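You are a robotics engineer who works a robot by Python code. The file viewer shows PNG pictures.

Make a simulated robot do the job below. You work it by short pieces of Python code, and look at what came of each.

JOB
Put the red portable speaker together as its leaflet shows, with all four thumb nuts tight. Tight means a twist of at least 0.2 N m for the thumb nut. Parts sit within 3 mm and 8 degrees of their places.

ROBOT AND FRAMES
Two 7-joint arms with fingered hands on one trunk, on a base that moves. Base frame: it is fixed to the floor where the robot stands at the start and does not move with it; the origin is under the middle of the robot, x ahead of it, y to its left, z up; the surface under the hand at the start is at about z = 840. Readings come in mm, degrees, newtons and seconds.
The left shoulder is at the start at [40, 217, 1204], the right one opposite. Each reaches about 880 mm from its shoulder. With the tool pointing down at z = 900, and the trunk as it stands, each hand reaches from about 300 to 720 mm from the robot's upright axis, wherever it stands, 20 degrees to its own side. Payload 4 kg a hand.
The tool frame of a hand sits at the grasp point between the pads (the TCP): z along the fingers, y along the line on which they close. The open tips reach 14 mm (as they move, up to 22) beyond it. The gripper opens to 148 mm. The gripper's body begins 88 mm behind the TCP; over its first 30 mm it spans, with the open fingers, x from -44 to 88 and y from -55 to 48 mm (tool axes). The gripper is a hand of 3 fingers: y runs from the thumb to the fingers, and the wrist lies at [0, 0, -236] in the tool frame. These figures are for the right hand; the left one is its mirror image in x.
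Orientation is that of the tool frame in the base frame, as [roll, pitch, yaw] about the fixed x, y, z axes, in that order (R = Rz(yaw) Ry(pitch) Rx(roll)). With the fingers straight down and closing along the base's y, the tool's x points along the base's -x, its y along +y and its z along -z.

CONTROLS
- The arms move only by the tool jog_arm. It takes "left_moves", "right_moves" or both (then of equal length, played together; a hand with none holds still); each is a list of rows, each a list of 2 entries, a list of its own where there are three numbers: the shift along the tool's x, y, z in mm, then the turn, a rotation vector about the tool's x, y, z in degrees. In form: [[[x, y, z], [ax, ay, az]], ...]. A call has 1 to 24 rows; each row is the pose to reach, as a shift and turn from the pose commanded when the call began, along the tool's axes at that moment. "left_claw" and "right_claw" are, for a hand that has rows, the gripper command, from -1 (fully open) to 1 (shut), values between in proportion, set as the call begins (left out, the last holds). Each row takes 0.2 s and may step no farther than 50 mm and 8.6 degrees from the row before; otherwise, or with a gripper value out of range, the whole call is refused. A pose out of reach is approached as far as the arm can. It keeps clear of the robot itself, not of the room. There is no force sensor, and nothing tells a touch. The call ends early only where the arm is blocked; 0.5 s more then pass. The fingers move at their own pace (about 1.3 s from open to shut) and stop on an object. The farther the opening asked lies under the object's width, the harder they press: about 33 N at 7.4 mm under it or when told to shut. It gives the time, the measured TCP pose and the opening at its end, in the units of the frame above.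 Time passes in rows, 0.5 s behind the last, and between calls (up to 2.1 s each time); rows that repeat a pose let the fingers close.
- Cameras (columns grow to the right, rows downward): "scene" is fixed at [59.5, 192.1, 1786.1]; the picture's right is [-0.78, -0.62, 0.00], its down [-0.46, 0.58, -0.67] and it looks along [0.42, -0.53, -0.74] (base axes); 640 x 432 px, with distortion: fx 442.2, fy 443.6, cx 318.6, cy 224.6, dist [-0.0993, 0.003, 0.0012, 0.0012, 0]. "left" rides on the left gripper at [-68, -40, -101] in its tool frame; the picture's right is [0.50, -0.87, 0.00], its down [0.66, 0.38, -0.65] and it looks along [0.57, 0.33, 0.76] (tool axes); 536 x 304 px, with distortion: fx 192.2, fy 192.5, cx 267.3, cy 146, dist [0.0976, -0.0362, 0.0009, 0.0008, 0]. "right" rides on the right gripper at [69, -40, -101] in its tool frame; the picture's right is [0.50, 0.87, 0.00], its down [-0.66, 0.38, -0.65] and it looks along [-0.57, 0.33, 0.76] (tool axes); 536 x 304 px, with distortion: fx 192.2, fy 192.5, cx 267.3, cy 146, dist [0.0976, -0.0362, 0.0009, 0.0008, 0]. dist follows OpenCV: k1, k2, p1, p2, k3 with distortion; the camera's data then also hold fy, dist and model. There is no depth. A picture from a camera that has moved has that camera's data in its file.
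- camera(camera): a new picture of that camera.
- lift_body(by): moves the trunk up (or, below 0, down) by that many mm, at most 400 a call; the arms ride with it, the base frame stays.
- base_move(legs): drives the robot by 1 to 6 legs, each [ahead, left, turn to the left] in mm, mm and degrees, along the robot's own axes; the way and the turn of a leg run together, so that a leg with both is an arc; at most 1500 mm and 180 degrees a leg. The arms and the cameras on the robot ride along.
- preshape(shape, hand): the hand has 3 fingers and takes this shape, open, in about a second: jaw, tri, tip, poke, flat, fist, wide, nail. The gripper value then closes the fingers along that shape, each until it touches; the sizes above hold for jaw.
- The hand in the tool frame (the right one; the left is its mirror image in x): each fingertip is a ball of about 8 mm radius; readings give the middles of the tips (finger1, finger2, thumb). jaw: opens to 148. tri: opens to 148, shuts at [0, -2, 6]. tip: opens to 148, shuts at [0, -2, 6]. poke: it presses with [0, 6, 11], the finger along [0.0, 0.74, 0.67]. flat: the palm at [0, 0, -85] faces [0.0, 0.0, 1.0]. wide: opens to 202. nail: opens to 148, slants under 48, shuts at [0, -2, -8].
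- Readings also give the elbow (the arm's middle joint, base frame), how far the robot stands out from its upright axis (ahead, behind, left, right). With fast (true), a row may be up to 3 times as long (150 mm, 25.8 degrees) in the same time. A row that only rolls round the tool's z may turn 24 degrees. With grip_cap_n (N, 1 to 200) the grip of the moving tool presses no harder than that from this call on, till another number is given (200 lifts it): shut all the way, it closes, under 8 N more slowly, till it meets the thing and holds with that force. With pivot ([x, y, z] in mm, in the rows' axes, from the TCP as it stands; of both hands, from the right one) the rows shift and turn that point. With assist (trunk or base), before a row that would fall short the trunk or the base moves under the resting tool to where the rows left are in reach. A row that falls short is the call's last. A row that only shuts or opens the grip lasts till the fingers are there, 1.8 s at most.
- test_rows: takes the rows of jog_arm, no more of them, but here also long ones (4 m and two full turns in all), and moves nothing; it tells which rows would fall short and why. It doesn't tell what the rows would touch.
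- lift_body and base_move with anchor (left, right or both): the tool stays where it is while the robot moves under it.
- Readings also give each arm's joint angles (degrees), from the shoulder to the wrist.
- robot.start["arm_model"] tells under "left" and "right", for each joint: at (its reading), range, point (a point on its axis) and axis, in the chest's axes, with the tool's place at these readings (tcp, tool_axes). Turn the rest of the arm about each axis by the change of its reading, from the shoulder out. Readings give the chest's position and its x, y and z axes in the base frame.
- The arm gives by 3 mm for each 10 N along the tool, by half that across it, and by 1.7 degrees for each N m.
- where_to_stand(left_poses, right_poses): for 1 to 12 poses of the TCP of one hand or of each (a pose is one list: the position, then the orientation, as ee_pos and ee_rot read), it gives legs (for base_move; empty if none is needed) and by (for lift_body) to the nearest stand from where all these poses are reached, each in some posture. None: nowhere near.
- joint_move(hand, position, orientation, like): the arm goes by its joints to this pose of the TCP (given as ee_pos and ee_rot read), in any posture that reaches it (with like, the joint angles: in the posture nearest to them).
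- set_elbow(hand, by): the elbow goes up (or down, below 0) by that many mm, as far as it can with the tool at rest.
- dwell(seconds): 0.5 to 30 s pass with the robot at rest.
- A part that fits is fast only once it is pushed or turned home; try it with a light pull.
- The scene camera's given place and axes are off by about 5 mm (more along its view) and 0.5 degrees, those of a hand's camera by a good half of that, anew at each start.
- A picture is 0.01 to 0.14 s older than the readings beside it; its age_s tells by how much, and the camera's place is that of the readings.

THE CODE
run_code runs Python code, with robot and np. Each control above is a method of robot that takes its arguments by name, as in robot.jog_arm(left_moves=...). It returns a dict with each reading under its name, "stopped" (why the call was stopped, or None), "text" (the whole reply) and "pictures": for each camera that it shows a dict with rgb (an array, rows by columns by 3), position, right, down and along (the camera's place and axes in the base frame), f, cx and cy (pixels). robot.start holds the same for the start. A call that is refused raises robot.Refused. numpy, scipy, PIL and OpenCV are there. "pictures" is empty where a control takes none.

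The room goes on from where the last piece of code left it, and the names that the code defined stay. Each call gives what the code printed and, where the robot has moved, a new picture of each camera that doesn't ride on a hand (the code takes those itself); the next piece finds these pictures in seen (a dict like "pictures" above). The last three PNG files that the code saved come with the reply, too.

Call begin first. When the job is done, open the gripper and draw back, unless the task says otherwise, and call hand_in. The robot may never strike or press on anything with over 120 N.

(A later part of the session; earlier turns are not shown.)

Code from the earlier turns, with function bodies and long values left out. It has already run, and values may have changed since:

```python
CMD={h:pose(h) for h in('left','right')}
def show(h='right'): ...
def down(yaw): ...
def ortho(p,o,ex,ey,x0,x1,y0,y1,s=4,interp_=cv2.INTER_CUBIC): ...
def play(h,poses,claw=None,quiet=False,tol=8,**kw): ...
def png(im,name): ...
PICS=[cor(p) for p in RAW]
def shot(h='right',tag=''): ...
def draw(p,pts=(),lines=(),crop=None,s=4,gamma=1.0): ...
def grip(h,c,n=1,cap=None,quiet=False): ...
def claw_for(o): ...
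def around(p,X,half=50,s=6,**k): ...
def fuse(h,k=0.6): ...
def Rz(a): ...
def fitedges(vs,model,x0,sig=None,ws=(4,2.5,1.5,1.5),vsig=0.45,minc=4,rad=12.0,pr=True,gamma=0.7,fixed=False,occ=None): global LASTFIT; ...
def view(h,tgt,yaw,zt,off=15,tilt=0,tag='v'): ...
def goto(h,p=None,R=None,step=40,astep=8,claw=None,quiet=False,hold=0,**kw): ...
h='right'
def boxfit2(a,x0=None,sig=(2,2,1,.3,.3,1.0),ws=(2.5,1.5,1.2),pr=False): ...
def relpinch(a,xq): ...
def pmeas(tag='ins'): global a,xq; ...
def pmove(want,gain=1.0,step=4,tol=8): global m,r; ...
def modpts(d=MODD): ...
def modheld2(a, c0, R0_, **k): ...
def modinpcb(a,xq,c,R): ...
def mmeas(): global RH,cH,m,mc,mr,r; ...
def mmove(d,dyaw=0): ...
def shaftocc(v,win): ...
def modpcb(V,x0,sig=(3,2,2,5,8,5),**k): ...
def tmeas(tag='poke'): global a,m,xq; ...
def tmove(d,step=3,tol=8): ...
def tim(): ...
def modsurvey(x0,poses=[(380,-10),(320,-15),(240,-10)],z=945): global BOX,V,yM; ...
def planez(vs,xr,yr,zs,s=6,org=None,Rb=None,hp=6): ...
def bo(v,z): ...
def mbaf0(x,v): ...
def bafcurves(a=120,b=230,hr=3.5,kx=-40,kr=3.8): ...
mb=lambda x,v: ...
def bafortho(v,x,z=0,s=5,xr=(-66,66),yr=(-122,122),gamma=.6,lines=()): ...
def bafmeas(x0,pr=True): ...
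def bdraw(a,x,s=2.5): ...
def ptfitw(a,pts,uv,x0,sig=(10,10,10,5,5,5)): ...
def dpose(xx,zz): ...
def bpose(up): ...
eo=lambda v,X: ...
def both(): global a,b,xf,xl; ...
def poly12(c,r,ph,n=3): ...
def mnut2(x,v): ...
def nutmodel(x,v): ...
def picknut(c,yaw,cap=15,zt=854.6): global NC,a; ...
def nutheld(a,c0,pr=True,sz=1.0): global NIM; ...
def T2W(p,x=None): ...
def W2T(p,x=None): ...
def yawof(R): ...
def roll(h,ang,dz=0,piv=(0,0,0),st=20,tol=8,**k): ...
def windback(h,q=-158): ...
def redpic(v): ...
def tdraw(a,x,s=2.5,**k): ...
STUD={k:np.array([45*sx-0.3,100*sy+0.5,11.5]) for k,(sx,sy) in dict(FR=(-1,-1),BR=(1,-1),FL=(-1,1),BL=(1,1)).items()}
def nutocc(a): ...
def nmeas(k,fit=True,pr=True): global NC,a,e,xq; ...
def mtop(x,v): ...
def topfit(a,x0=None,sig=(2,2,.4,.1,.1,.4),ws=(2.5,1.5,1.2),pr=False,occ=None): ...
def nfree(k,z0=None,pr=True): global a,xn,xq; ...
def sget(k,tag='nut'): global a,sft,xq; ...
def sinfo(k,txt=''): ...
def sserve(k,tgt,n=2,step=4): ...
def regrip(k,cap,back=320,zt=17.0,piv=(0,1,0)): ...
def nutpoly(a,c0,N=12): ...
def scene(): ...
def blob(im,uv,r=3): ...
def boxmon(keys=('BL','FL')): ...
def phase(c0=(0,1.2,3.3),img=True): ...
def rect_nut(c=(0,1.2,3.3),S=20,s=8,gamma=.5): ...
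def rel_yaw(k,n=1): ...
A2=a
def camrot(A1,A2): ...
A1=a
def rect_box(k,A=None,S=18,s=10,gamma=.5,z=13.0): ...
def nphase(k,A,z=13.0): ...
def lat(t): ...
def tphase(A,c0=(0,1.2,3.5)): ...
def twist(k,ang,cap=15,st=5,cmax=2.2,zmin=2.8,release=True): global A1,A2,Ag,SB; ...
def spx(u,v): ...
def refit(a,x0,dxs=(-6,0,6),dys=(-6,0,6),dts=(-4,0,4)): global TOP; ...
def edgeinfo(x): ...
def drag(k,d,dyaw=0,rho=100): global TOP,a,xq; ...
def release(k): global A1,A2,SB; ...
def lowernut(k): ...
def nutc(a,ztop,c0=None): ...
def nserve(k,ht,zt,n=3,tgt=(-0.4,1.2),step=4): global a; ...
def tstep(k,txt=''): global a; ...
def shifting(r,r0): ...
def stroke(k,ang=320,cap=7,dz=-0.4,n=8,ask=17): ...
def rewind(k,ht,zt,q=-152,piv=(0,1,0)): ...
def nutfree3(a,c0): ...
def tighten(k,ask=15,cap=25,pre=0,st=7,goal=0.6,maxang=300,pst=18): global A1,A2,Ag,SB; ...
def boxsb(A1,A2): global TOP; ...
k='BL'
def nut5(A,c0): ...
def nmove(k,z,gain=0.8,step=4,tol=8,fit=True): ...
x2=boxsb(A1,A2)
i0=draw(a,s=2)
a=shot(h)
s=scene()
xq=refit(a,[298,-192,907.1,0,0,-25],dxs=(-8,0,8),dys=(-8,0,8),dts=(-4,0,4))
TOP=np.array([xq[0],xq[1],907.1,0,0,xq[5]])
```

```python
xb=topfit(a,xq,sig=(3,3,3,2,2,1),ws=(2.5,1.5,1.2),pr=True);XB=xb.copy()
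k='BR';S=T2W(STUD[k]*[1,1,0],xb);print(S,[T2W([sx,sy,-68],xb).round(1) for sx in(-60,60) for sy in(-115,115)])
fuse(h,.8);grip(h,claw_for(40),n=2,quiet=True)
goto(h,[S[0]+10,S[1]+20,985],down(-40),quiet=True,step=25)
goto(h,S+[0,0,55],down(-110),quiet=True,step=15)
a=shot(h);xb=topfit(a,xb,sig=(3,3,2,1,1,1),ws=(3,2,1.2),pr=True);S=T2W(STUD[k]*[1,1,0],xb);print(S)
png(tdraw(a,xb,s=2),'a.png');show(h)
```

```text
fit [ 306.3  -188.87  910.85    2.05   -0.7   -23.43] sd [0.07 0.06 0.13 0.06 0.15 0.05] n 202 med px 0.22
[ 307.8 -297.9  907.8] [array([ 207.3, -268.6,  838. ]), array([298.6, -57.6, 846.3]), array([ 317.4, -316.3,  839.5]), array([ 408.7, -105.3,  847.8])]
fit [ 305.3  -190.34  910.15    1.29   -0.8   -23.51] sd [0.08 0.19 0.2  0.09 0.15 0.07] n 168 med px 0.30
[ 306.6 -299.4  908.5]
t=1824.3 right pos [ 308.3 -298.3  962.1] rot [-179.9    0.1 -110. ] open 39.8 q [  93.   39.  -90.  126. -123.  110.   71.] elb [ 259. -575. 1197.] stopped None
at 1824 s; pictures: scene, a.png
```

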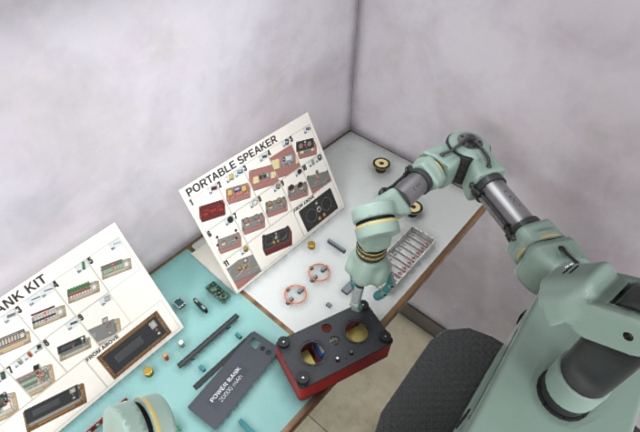

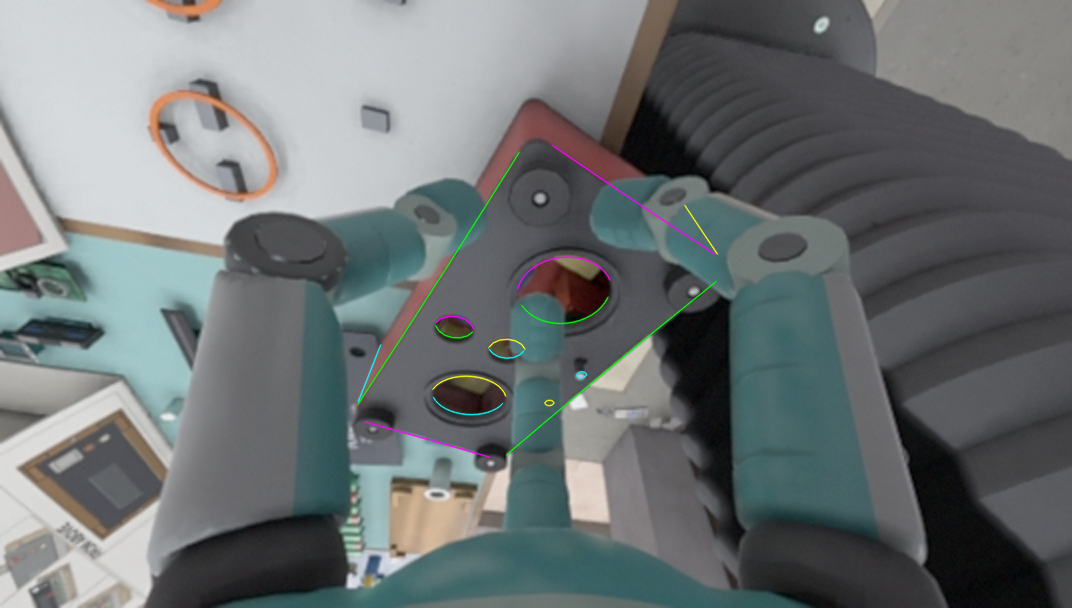

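```python
TOP=np.array([305.6,-189.8,910.4,1.8,-.7,-23.5]);BZ=908.0
nserve(k,13,40,n=1,step=8);nserve(k,13,25,n=2,step=6);nserve(k,13,16.6,n=3)
grip(h,claw_for(18),n=4,cap=10,quiet=True);r0=tstep(k,'caged')
def drag(k,d,dyaw=0,rho=115,free=False):
    global TOP,a,xq
    r=(T2W(STUD[k],TOP)-TOP[:3])[:2];n=np.array([-r[1],r[0]]);F=np.linalg.solve(np.eye(2)+np.outer(n,n)/rho**2,np.array(d,float))
    pred=TOP+[F[0],F[1],0,0,0,np.degrees(n@F/rho**2)]
    goto(h,CMD[h][0]+[d[0],d[1],0],Rz(dyaw)@CMD[h][1],step=3,quiet=True,tol=15)
    r=tstep(k);best=[]
    for dt in(-1.5,0,1.5):
        for flat in(0,1):
            TOP=pred+[0,0,0,0,0,dt]
            if flat: TOP[2:5]=[907.1,0,0]
            x=topfit(a,TOP,sig=(4,4,1.5,1,1,3),ws=(5,3,2,1.2));best.append((LASTFIT['n']/(LASTFIT['med']+.1),x,LASTFIT['n']))
    _,xq,n_=max(best,key=lambda b:b[0]);TOP=xq.copy()
    print('   box',TOP.round(1),n_,'pred',pred[[0,1,5]].round(1));edgeinfo(TOP)
    if shifting(r,r0): raise RuntimeError('grip shifting')
for d in ([9,-1],[9,-3],[8,-5]): drag(k,d,2)
png(tdraw(a,xq,s=2),'a.png')
```

```text
serve c [-0.5  0.3 31.1] n 53 tcp above baffle 44.1 lag [ 0.7  0.2 -0.8]
serve c [-1.3  1.5 14.1] n 54 tcp above baffle 27.1 lag [ 0.1 -0.2 -0.9]
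serve c [-0.1  1.   2.6] n 52 tcp above baffle 15.6 lag [ 1.1  1.4 -1.4]
caged yaw -110 abs 17.7 tool 27.7 (0.06) yawlag 0.2 c [-0.3  1.3] n 41 z 15.4 tips z [4.8 5.  5. ] lat [-0.3  0.3 -0.1] r [18.2 18.8 17.7] open 24.5 lag [ 1.1  1.6 -1.6]
 yaw -108 abs 16.0 tool 28.0 (0.07) yawlag -0.1 c [-0.3  2. ] n 42 z 16.4 tips z [5.5 4.7 5.3] lat [ 1.3 -0.   0.1] r [19.2 20.  17.1] open 24.4 lag [ 0.1  1.  -0.6]
   box [ 309.1 -190.3  909.7    1.1    0.4  -21.2] 118 pred [ 310.3 -190.8  -21.3]
corners inside edge by [-50, 21, 65, 136] centre 43
 yaw -106 abs 14.3 tool 28.3 (0.05) yawlag -0.0 c [-0.5  2.1] n 41 z 16.9 tips z [5.5 5.7 5.3] lat [ 1.3 -0.3  0.1] r [19.2 20.7 17.1] open 24.3 lag [-0.2  0.2 -0.1]
   box [ 313.1 -193.9  909.6    1.2    0.4  -18.9] 121 pred [ 313.9 -193.5  -19. ]
corners inside edge by [-42, 20, 74, 136] centre 47
 yaw -104 abs 13.3 tool 29.3 (0.04) yawlag 0.1 c [-1.1  2.6] n 42 z 15.6 tips z [5.3 5.  3.7] lat [1.  0.5 0.3] r [16.9 20.3 16.5] open 24.5 lag [-0.9  1.2 -1.4]
   box [ 316.6 -198.   909.     1.2    0.3  -17.1] 113 pred [ 317.6 -199.2  -17. ]
corners inside edge by [-35, 20, 82, 137] centre 51
at 1834 s; pictures: scene, a.png
```

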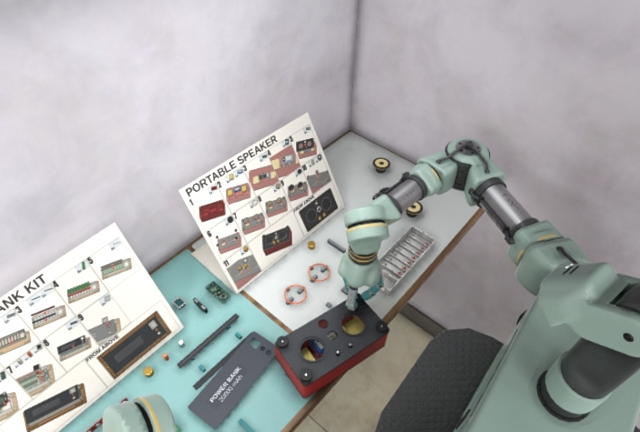

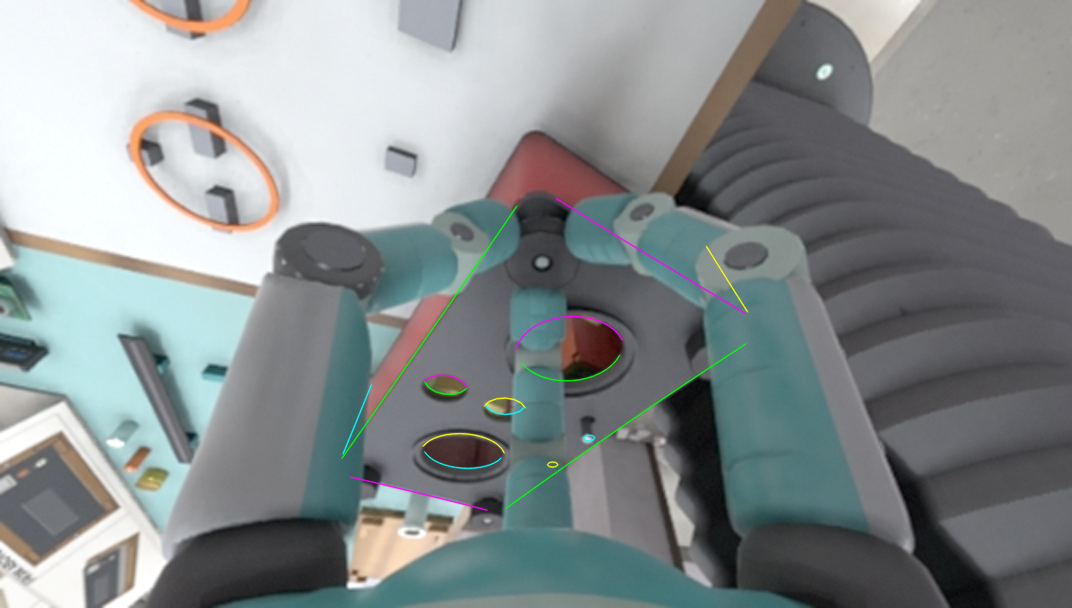

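```python
play(h,[CMD[h]]*3,claw=claw_for(34),quiet=True,tol=20);goto(h,CMD[h][0]+[0,0,2],quiet=True)
roll(h,-32,piv=[0,1,0],st=16);BZ=907.6;nserve(k,13,16.6,n=3)
grip(h,claw_for(18),n=4,cap=10,quiet=True);r0=tstep(k,'caged')
for d in ([6,-7],[6,-7],[6,-6]): drag(k,d,1.2)
png(tdraw(a,xq,s=2),'a.png')
```

```text
serve c [0.  1.  2.6] n 48 tcp above baffle 15.6 lag [-0.6  0.  -1.3]
caged yaw -72 abs 10.2 tool 28.2 (0.07) yawlag -0.0 c [-0.6  0.4] n 44 z 15.5 tips z [5.6 5.1 5.2] lat [0.  0.4 0.1] r [18.1 19.5 18.3] open 23.4 lag [-0.3 -0.3 -1.4]
 yaw -71 abs 10.0 tool 29.2 (0.08) yawlag 0.2 c [-2.4  1. ] n 46 z 15.2 tips z [5.3 4.4 5.2] lat [0.2 0.5 0.1] r [17.3 21.4 18.3] open 24.3 lag [ 0.3  1.3 -1.7]
   box [ 320.2 -202.5  909.8    1.1    0.3  -16.2] 106 pred [ 320.2 -205.3  -15.8]
corners inside edge by [-30, 22, 88, 139] centre 55
 yaw -70 abs 8.2 tool 28.6 (0.07) yawlag 0.2 c [-2.1  0.2] n 43 z 16.4 tips z [4.  4.4 5.2] lat [0.4 0.5 0.1] r [17.2 21.4 18.3] open 24.9 lag [-0.9  1.1 -0.5]
   box [ 322.4 -209.8  910.4    1.1    0.   -14.7] 121 pred [ 323.9 -209.9  -15. ]
corners inside edge by [-24, 21, 94, 139] centre 57
 yaw -68 abs 5.4 tool 27.0 (0.07) yawlag -0.0 c [-1.7  0.4] n 44 z 16.0 tips z [4.  3.9 5.2] lat [0.4 0.1 0.1] r [17.2 19.7 18.3] open 25.0 lag [-0.   1.  -0.9]
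   box [ 326.3 -216.8  909.9    1.     0.3  -12.9] 122 pred [ 326.  -216.2  -13.5]
corners inside edge by [-17, 21, 102, 140] centre 62
at 1844 s; pictures: scene, a.png
```

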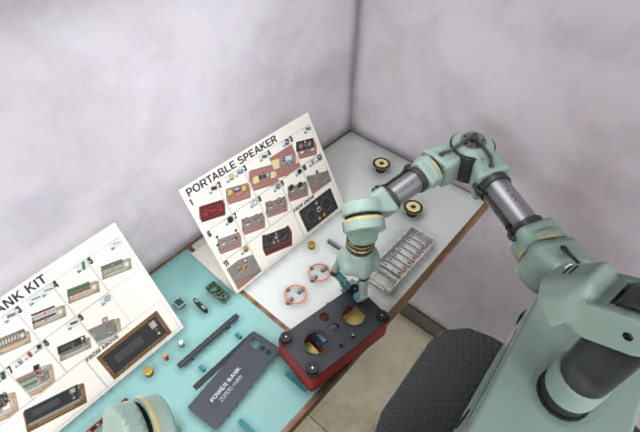

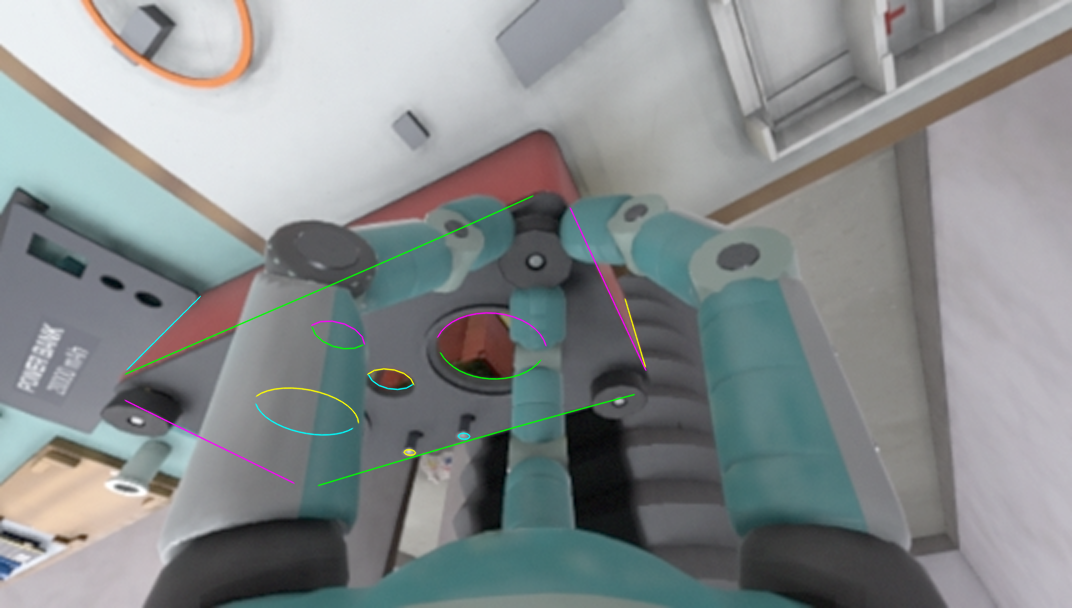

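```python
for d in ([3,-6],[3,-5]): drag(k,d,0.5)
play(h,[CMD[h]]*3,claw=claw_for(36),quiet=True,tol=20);goto(h,CMD[h][0]+[0,0,45],step=10,quiet=True)
a=shot(h);xb=topfit(a,TOP,sig=(3,3,2,1,1,1),ws=(3,2,1.2),pr=True);edgeinfo(xb)
png(tdraw(a,xb,s=2),'a.png');png(draw(scene(),crop=(240,270,430,420),s=5),'b.png')
```

```text
yaw -68 abs 5.1 tool 27.2 (0.08) yawlag -0.1 c [-1.6 -0.3] n 45 z 15.2 tips z [4.  4.9 5.2] lat [0.4 0.3 0.2] r [17.2 20.4 19.2] open 23.7 lag [ 0.3  0.5 -1.7]
   box [ 328.4 -223.4  906.3    0.1   -0.3  -12.1] 126 pred [ 328.5 -223.   -12.4]
corners inside edge by [-12, 23, 106, 141] centre 64
 yaw -67 abs 5.6 tool 28.2 (0.07) yawlag 0.1 c [-2.1 -0.1] n 41 z 16.4 tips z [4.  4.9 5.1] lat [ 0.4  0.3 -0.9] r [17.2 20.4 18.2] open 24.3 lag [ 0.1 -0.1 -0.5]
   box [ 330.4 -228.9  907.7   -0.    -0.3  -11.7] 125 pred [ 330.5 -228.6  -11.6]
corners inside edge by [-9, 24, 109, 143] centre 66
fit [ 329.41 -227.14  907.07   -0.17    0.29  -11.47] sd [0.15 0.13 0.23 0.13 0.22 0.09] n 126 med px 0.21
corners inside edge by [-11, 22, 108, 141] centre 65
at 1849 s; pictures: scene, a.png, b.png
```

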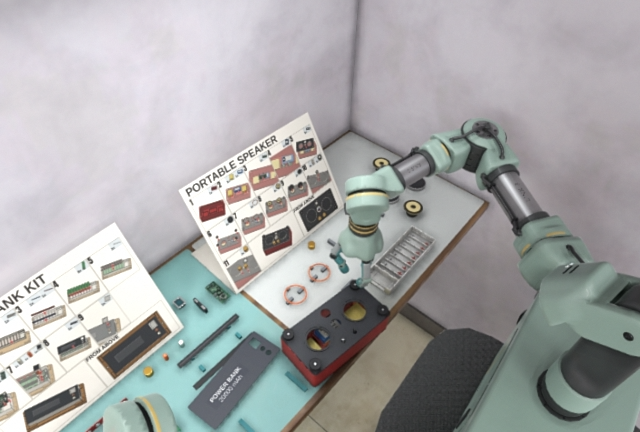

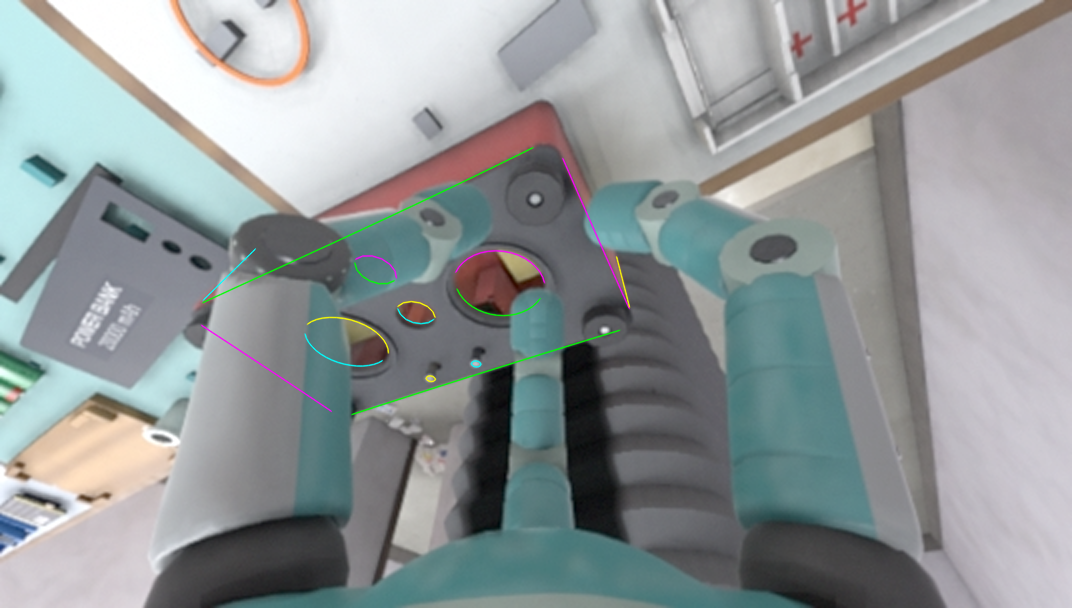

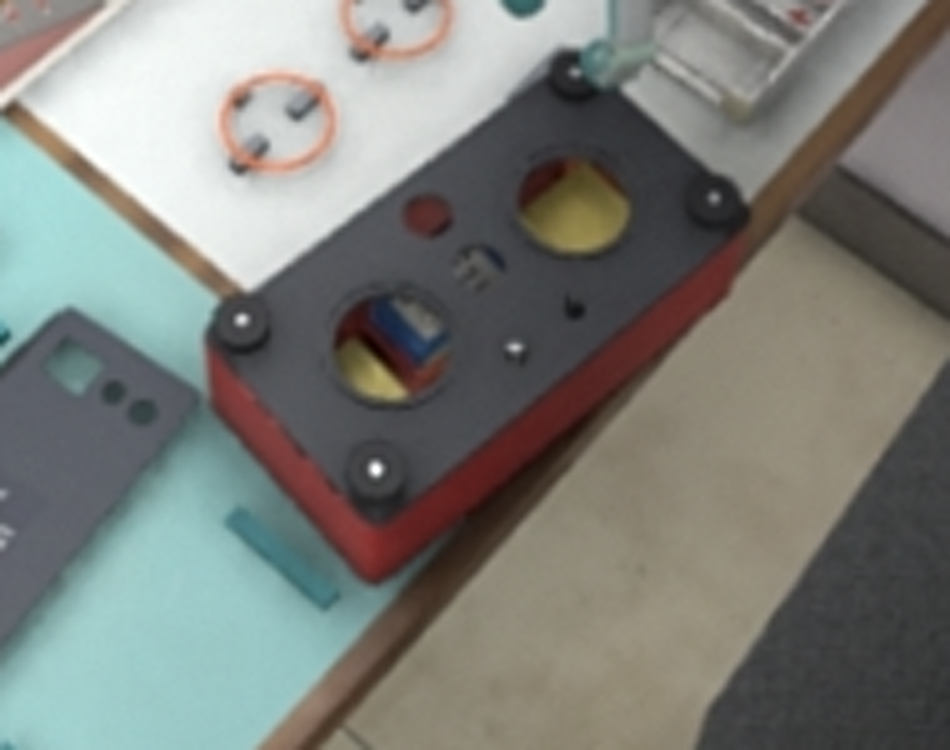

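```python
BZ=907.1;TOP=np.array([329.6,-227.6,907.1,0,0,-11.5]);k='BL';S=T2W(STUD[k]*[1,1,0],TOP)
grip(h,claw_for(40),n=2,quiet=True)
goto(h,S+[0,0,55],down(10),quiet=True,step=25)
nserve(k,13,42,n=1,step=8);nserve(k,13,25,n=2,step=6);grip(h,claw_for(34),n=2,quiet=True);nserve(k,13,16.8,n=3)
r=tstep(k,'open');xq=topfit(a,TOP,sig=(3,3,1,.3,.3,1.5),ws=(4,2.5,1.5,1.2),pr=True);print('phase in box frame now',(r['ab']+xq[5])%30,' before',(27.3-3.5)%30)
TOP=np.array([xq[0],xq[1],907.1,0,0,xq[5]])
grip(h,claw_for(18),n=4,cap=10,quiet=True);r0=tstep(k,'caged')
for d in ([-6,3],[-6,3],[-5,3]): drag(k,d,1.5)
png(tdraw(a,xq,s=2),'a.png')
```

```text
serve c [-0.6 -0.  32.3] n 53 tcp above baffle 45.3 lag [0.4 0.9 0.1]
serve c [ 0.1  0.8 13.5] n 49 tcp above baffle 26.5 lag [-0.8  1.2 -0.5]
serve c [0.  0.5 3.1] n 52 tcp above baffle 16.1 lag [ 0.6  0.6 -0.7]
open yaw 10 abs 7.0 tool 17.0 (0.07) yawlag -0.3 c [0.2 0.6] n 53 z 16.1 tips z [5.6 5.9 5.4] lat [-0.3  0.   0. ] r [25.8 24.5 25.4] open 31.5 lag [ 0.6  0.6 -0.7]
fit [ 328.98 -227.64  906.15    0.13    0.03  -11.18] sd [0.14 0.15 0.16 0.07 0.13 0.09] n 128 med px 0.22
phase in box frame now 25.77094935489685  before 23.8
caged yaw 10 abs 4.6 tool 14.6 (0.10) yawlag -0.3 c [-0.3  0.6] n 44 z 16.0 tips z [5.7 6.7 5.6] lat [0.3 0.7 0.4] r [18.2 19.  18.3] open 22.0 lag [ 0.5  0.3 -0.9]
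 yaw 12 abs 4.6 tool 16.1 (0.08) yawlag -0.2 c [0.3 0.8] n 42 z 15.9 tips z [5.7 6.7 5.6] lat [0.3 0.7 0.4] r [18.2 19.  18.3] open 21.6 lag [ 1.4 -0.3 -0.9]
   box [ 327.  -227.3  906.4    0.1   -0.1   -9.5] 112 pred [ 325.6 -226.5   -9.5]
corners inside edge by [-9, 16, 110, 135] centre 63
 yaw 13 abs 0.5 tool 13.5 (0.10) yawlag -0.2 c [0.2 0.4] n 42 z 16.0 tips z [5.7 6.7 5.6] lat [0.3 0.7 0.4] r [18.2 19.  18.3] open 22.0 lag [ 0.1 -0.  -0.8]
   box [ 323.  -226.3  906.3    0.1    0.    -7.2] 111 pred [ 323.6 -226.1   -7.9]
corners inside edge by [-9, 7, 111, 127] centre 59
 yaw 15 abs 27.9 tool 12.4 (0.09) yawlag 0.0 c [0.2 0.3] n 41 z 15.9 tips z [5.7 6.7 5.6] lat [0.3 0.7 0.4] r [18.2 19.  18.3] open 22.0 lag [ 0.2  0.9 -1. ]
   box [ 321.  -223.7  906.3    0.    -0.1   -5.7] 113 pred [ 320.4 -224.8   -5.8]
corners inside edge by [-8, 2, 112, 122] centre 57
at 1863 s; pictures: scene, a.png
```

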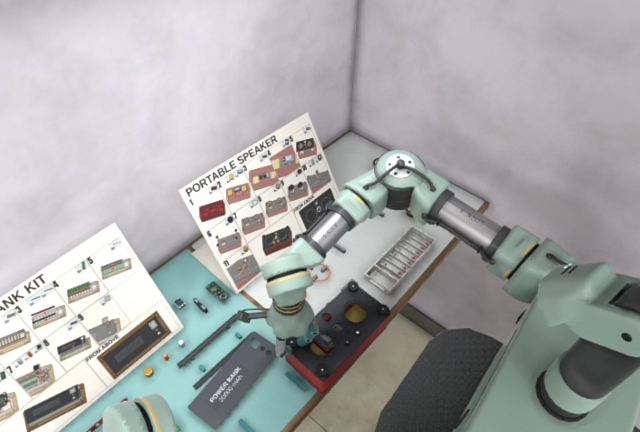

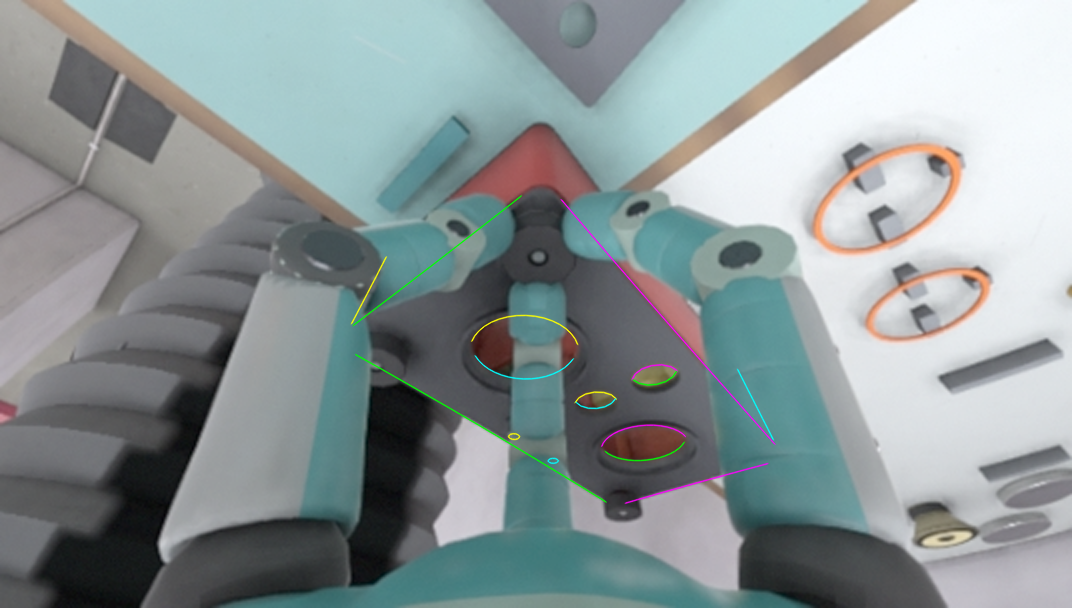

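```python
play(h,[CMD[h]]*3,claw=claw_for(38),quiet=True,tol=20);goto(h,CMD[h][0]+[0,0,40],step=10,quiet=True)
TOP=np.array([321,-224,907.1,0,0,-5.7]);k='BR';S=T2W(STUD[k]*[1,1,0],TOP)
goto(h,S+[0,0,56],down(-125),quiet=True,step=25)
nserve(k,13,42,n=1,step=8);nserve(k,13,25,n=2,step=6);grip(h,claw_for(34),n=2,quiet=True);nserve(k,13,16.8,n=3)
r=tstep(k,'open');xq=topfit(a,TOP,sig=(3,3,1,.3,.3,1.5),ws=(4,2.5,1.5,1.2),pr=True);print('phase in box frame now',(r['ab']+xq[5])%30,' before',(28.7-2.6)%30)
grip(h,claw_for(18),n=4,cap=10,quiet=True);r0=tstep(k,'caged')
for d in ([6,2],[6,2]): drag(k,d,1.3)
play(h,[CMD[h]]*3,claw=claw_for(38),quiet=True,tol=20);goto(h,CMD[h][0]+[0,0,55],step=10,quiet=True)
a=shot(h);xq=topfit(a,TOP,sig=(3,3,1,.3,.3,1.5),ws=(4,2.5,1.5,1.2),pr=True);TOP=np.array([xq[0],xq[1],907.1,0,0,xq[5]]);edgeinfo(TOP)
png(tdraw(a,xq,s=2),'a.png')
```

```text
serve c [-0.4 -0.3 32.8] n 52 tcp above baffle 45.8 lag [-0.1  1.5 -1. ]
serve c [-0.7  1.  13.2] n 48 tcp above baffle 26.2 lag [-0.8  0.8 -1.2]
serve c [0.4 0.9 3.8] n 47 tcp above baffle 16.8 lag [-0.1  1.9 -1.2]
open yaw -125 abs 1.6 tool 26.6 (0.06) yawlag 0.2 c [0.7 0.4] n 51 z 16.8 tips z [6.3 6.1 6. ] lat [ 0.2  0.2 -0.8] r [24.7 24.4 25. ] open 33.3 lag [-0.1  1.9 -1.2]
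fit [ 320.13 -223.15  906.1     0.04   -0.02   -5.71] sd [0.08 0.08 0.11 0.05 0.11 0.06] n 159 med px 0.19
phase in box frame now 25.857602571680637  before 26.099999999999998
caged yaw -125 abs 6.8 tool 1.8 (0.03) yawlag 0.0 c [0.5 0.6] n 45 z 17.2 tips z [5.3 4.8 4.5] lat [0.3 0.7 0.4] r [17.9 18.3 17.6] open 24.2 lag [-0.5  2.2 -0.8]
 yaw -124 abs 3.1 tool 29.4 (0.03) yawlag -0.2 c [0.7 0.4] n 42 z 17.2 tips z [5.3 4.8 4.5] lat [0.3 0.7 0.4] r [17.9 18.3 17.6] open 24.9 lag [ 0.4 -0.7 -0.8]
   box [ 323.8 -225.   907.     0.1    0.1   -4. ] 148 pred [ 324.2 -223.    -4.1]
corners inside edge by [-2, 1, 118, 121] centre 60
 yaw -122 abs 27.7 tool 25.3 (0.04) yawlag -0.2 c [ 0.9 -0. ] n 43 z 16.0 tips z [5.3 4.8 4.5] lat [0.3 0.7 0.4] r [17.9 18.3 17.6] open 24.8 lag [ 1.2 -0.7 -1.9]
   box [ 326.9 -224.7  906.     0.1   -0.1   -2. ] 147 pred [ 327.  -224.    -2.4]
corners inside edge by [5, 0, 126, 120] centre 63
fit [ 326.54 -224.42  907.05   -0.11   -0.1    -2.04] sd [0.09 0.09 0.15 0.06 0.14 0.06] n 194 med px 0.19
corners inside edge by [5, 0, 125, 120] centre 62
at 1882 s; pictures: scene, a.png
```

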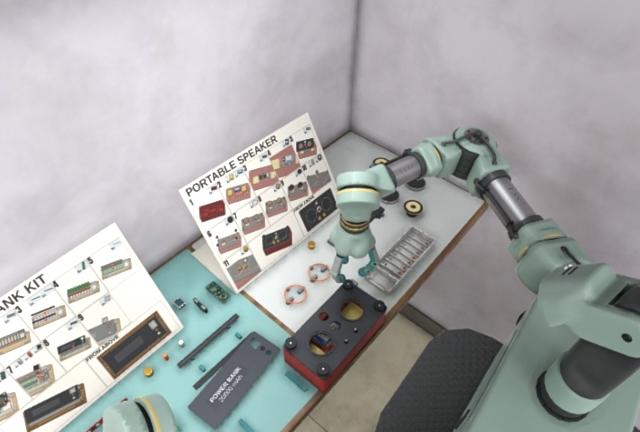

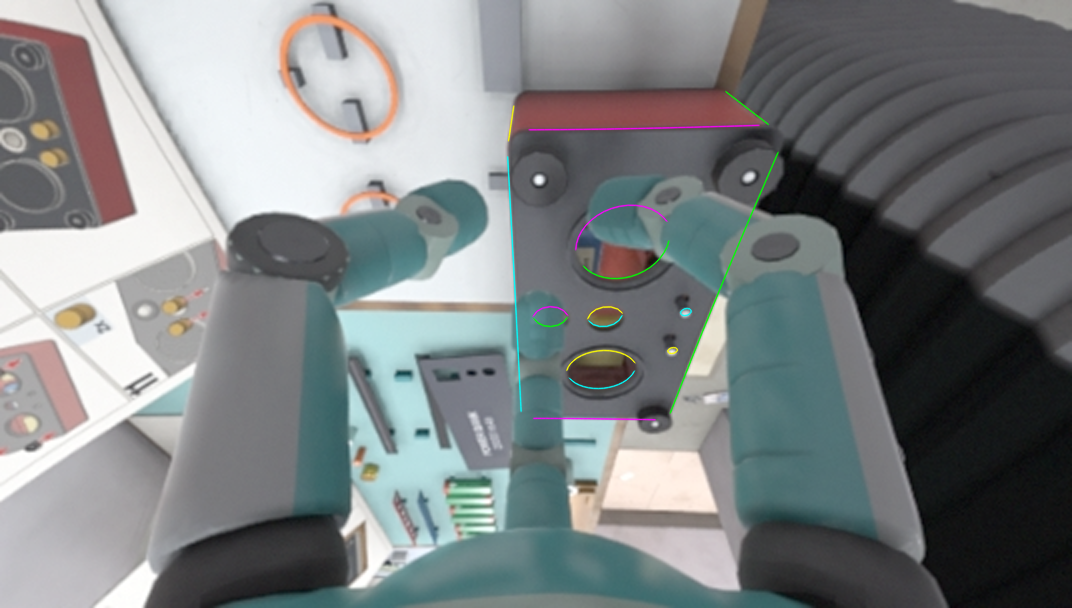

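```python
ims=[draw(PICS[i],s=1) for i in range(5,15)]
png(np.vstack([np.hstack(ims[i:i+2]) for i in range(0,10,2)]),'a.png')
```

```text
at 1882 s; pictures: a.png
```

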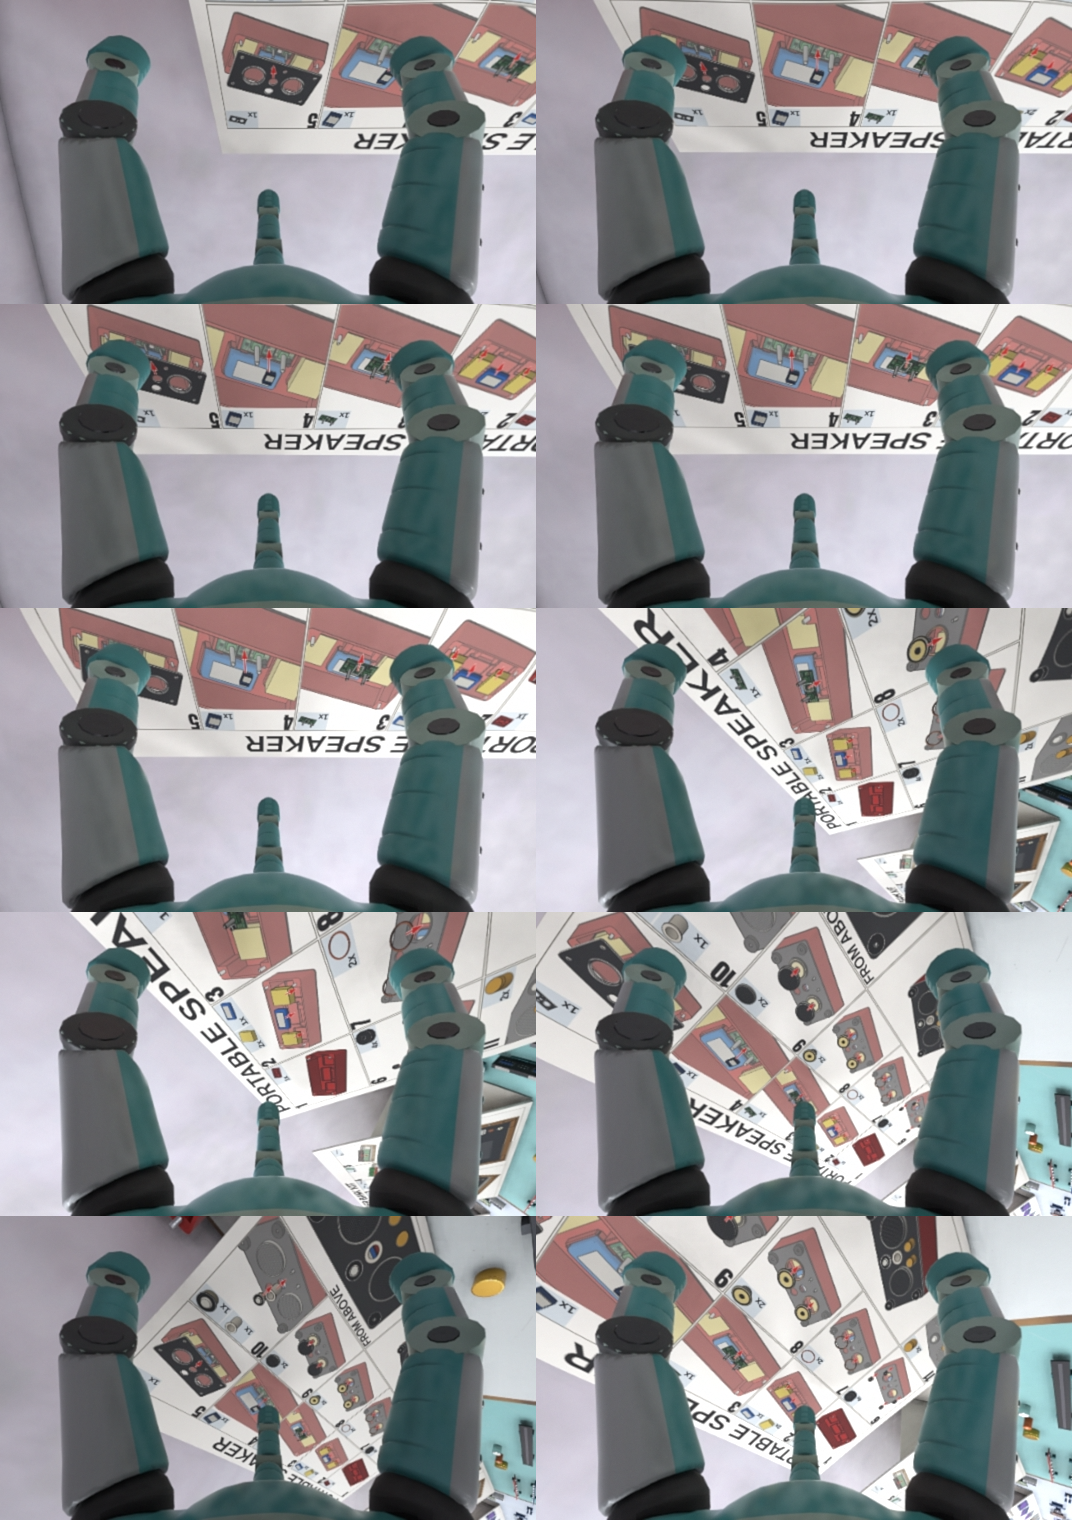

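```python
o=np.array([593,-165,839.]);ex=np.array([560-593,-585+165,0.]);ex/=np.linalg.norm(ex);nb=np.array([-ex[1],ex[0],0]);ey=nb*np.cos(np.radians(59))+np.array([0,0,np.sin(np.radians(59))])
r1=ortho(PICS[14],o,ex,ey,70,340,95,195,s=5);r2=ortho(PICS[13],o,ex,ey,160,430,95,195,s=5);r3=ortho(PICS[12],o,ex,ey,160,430,95,195,s=5)
png(np.vstack([r1,r3,r2]),'a.png')
```

```text
at 1882 s; pictures: a.png
```

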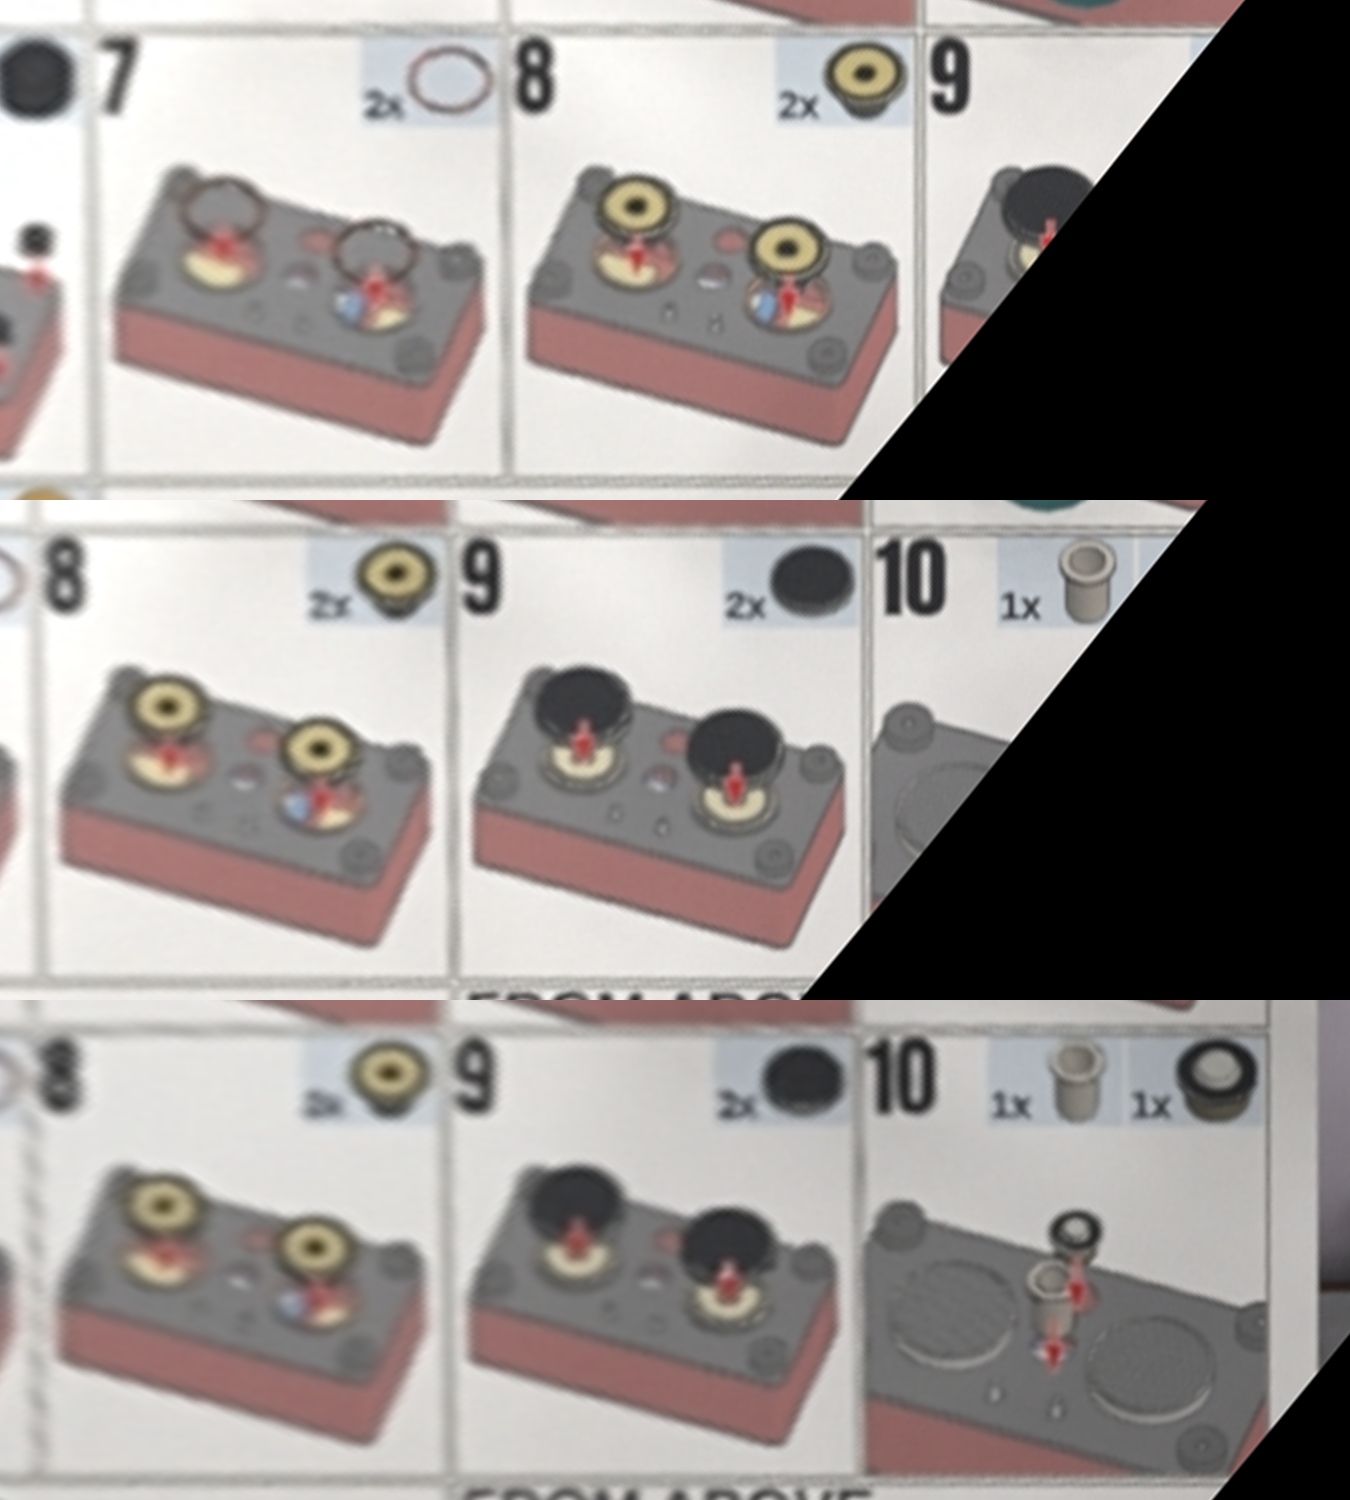

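```python
grip(h,claw_for(90),n=3,cap=10,quiet=True);fuse(h,.8)
goto(h,[440,-320,975],quiet=True)
VR=[]
for tg,yw in (((473,-351),-150),((473,-351),-70),((479,-259),-30),((479,-259),50)):
    VR.append(view(h,tg,yw,912,off=5,tag='ring'))
ims=[draw(v,s=1) for v in VR];png(np.vstack([np.hstack(ims[:2]),np.hstack(ims[2:])]),'a.png')
ims=[around(v,[*t,850],55,5)[0] for v,t in zip(VR,((473,-351),(473,-351),(479,-259),(479,-259)))];png(np.vstack([np.hstack(ims[:2]),np.hstack(ims[2:])]),'b.png')
```

```text
1079 [ 440. -411. 1012.] [  87.   33.  -90.   85. -126.  106.   78.]
1080 [ 526. -395. 1012.] [  93.   34. -100.   88. -117.   97.    3.]
1081 [ 550. -257. 1013.] [  94.   22. -103.   82. -113.   95.  -29.]
1082 [ 491. -189. 1012.] [  98.   21. -110.   82. -106.   88. -108.]
at 1893 s; pictures: scene, a.png, b.png
```

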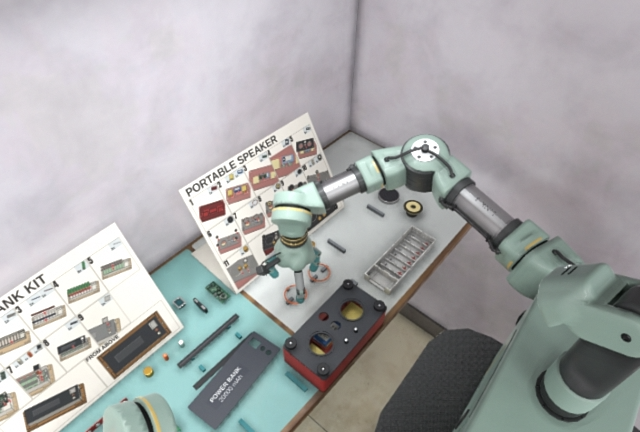

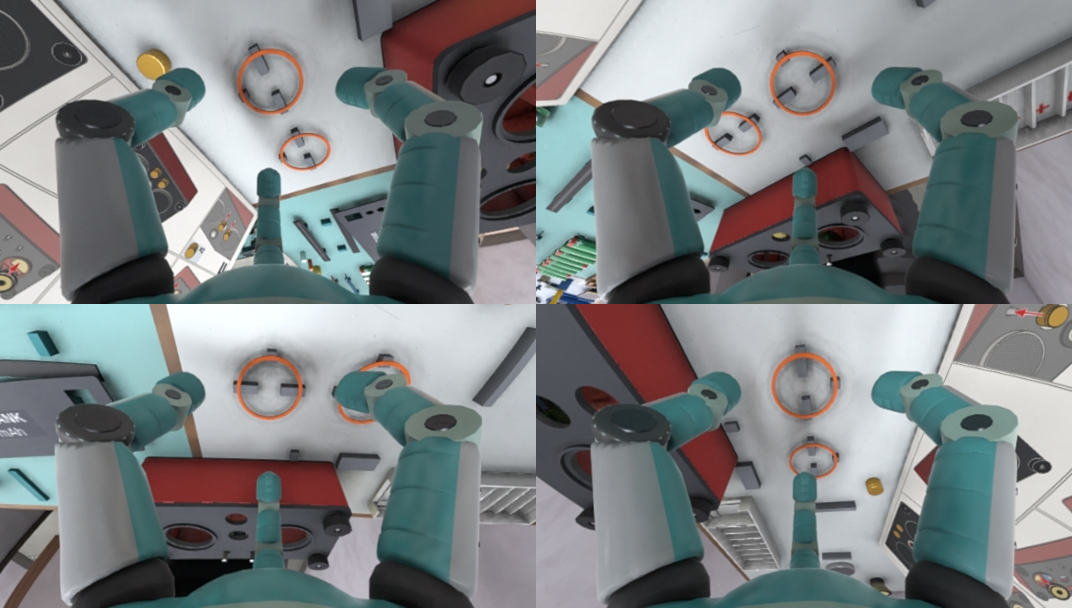

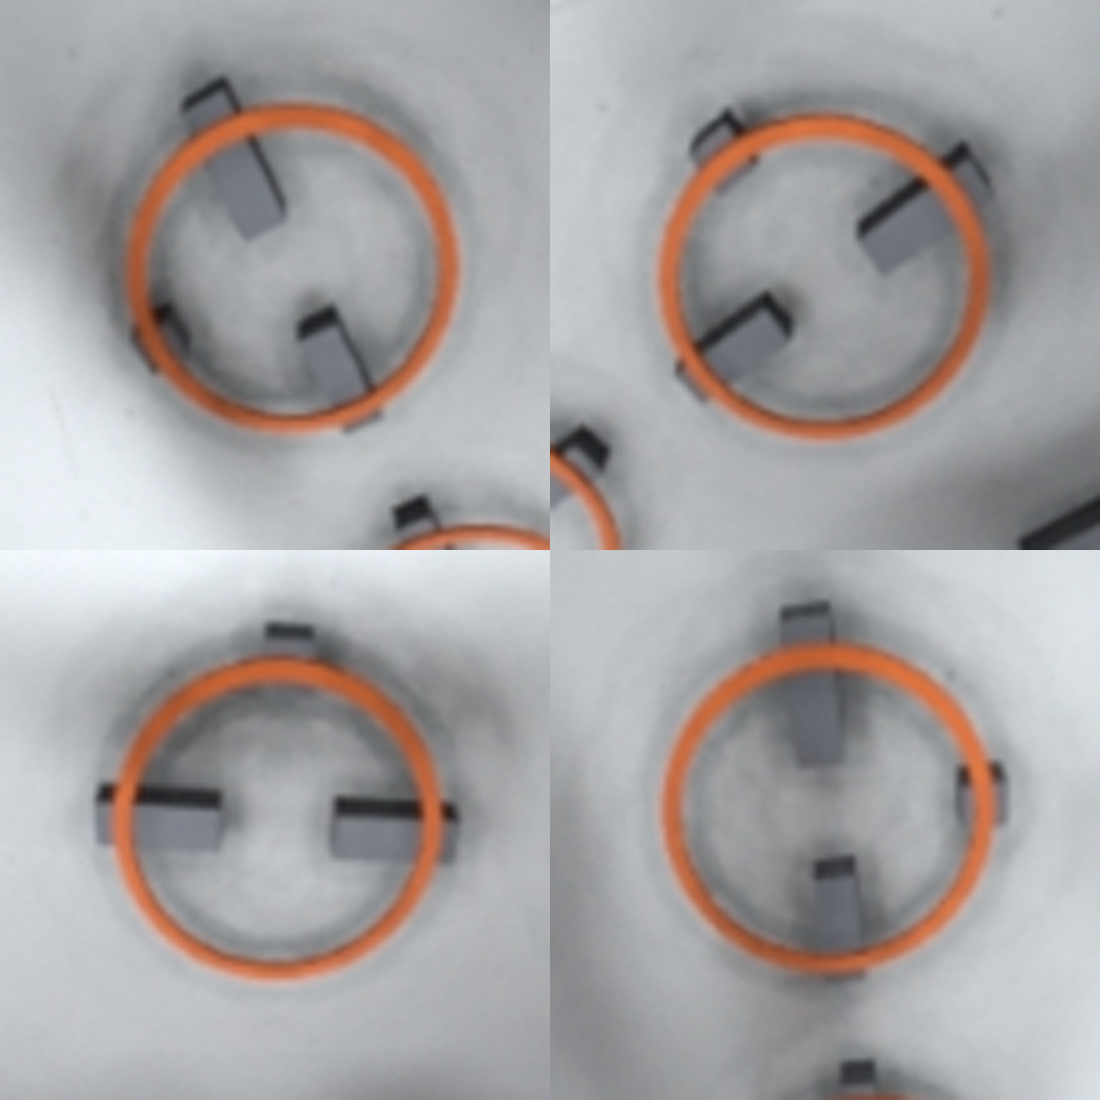

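```python
def orpic(a):
    r=np.asarray(a['rgb']).astype(float);g=np.clip((r[...,0]-r[...,2])/(r.mean(2)+40)*220+20,0,255)
    return dict(a,rgb=np.repeat(g[...,None],3,2))
def ringm(c,ro,ri,t,v,R=np.eye(3),up=1):
    u=(v['position']-c)@R;az=np.arctan2(u[1],u[0]);s=np.linspace(-np.pi/2,np.pi/2,26)[1:-1]
    f=lambda r,an,z:np.c_[r*np.cos(an),r*np.sin(an),np.full(len(an),z*up)]@R.T+c
    return [f(ro,az+s,-t),f(ro,az+np.pi+s,0),f(ri,az+s,0),f(ri,az+np.pi+s,-t)]
RG={}
for nm,c0,vs in (('R',[473,-351,847],VR[:2]+VR[3:]),('L',[479,-259,847],VR[2:]+VR[:1])):
    x,_=fitedges([orpic(v) for v in vs],lambda x,v:ringm(x[:3],x[3],x[4],x[5],v),[*c0,29,25.5,2],sig=(5,5,5,2,2,1),ws=(3,2,1.5,1.2),gamma=1);RG[nm]=x
png(np.hstack([around(VR[0],RG['R'][:3],45,6,lines=ringm(RG['R'][:3],*RG['R'][3:],VR[0]))[0],around(VR[2],RG['L'][:3],45,6,lines=ringm(RG['L'][:3],*RG['L'][3:],VR[2]))[0]]),'a.png')
A=[A for A in PICS[-30:] if A['h']=='right' and A['tp'][2]<930 and abs(A['tp'][0]-368)<8][-1]
png(draw(PICS[-8],s=2),'b.png');print([(A['id'],A['tp'].round(0)) for A in PICS[-12:]])
```

```text
fit [ 472.54 -351.13  847.77   28.63   25.91    2.36] sd [0.27 0.29 0.52 0.13 0.1  0.32] n 171 med px 0.22
fit [ 478.59 -259.04  849.01   28.5    25.7     1.82] sd [0.27 0.28 0.51 0.09 0.09 0.22] n 235 med px 0.12
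[(1071, array([ 356., -327.,  924.])), (1072, array([ 356., -327.,  924.])), (1073, array([ 356., -327.,  924.])), (1074, array([ 356., -326.,  924.])), (1075, array([ 363., -327.,  924.])), (1076, array([ 370., -325.,  923.])), (1077, array([ 369., -324.,  980.])), (1078, array([ 369., -324.,  980.])), (1079, array([ 477., -345.,  910.])), (1080, array([ 468., -347.,  911.])), (1081, array([ 474., -258.,  912.])), (1082, array([ 478., -264.,  911.]))]
at 1893 s; pictures: a.png, b.png
```

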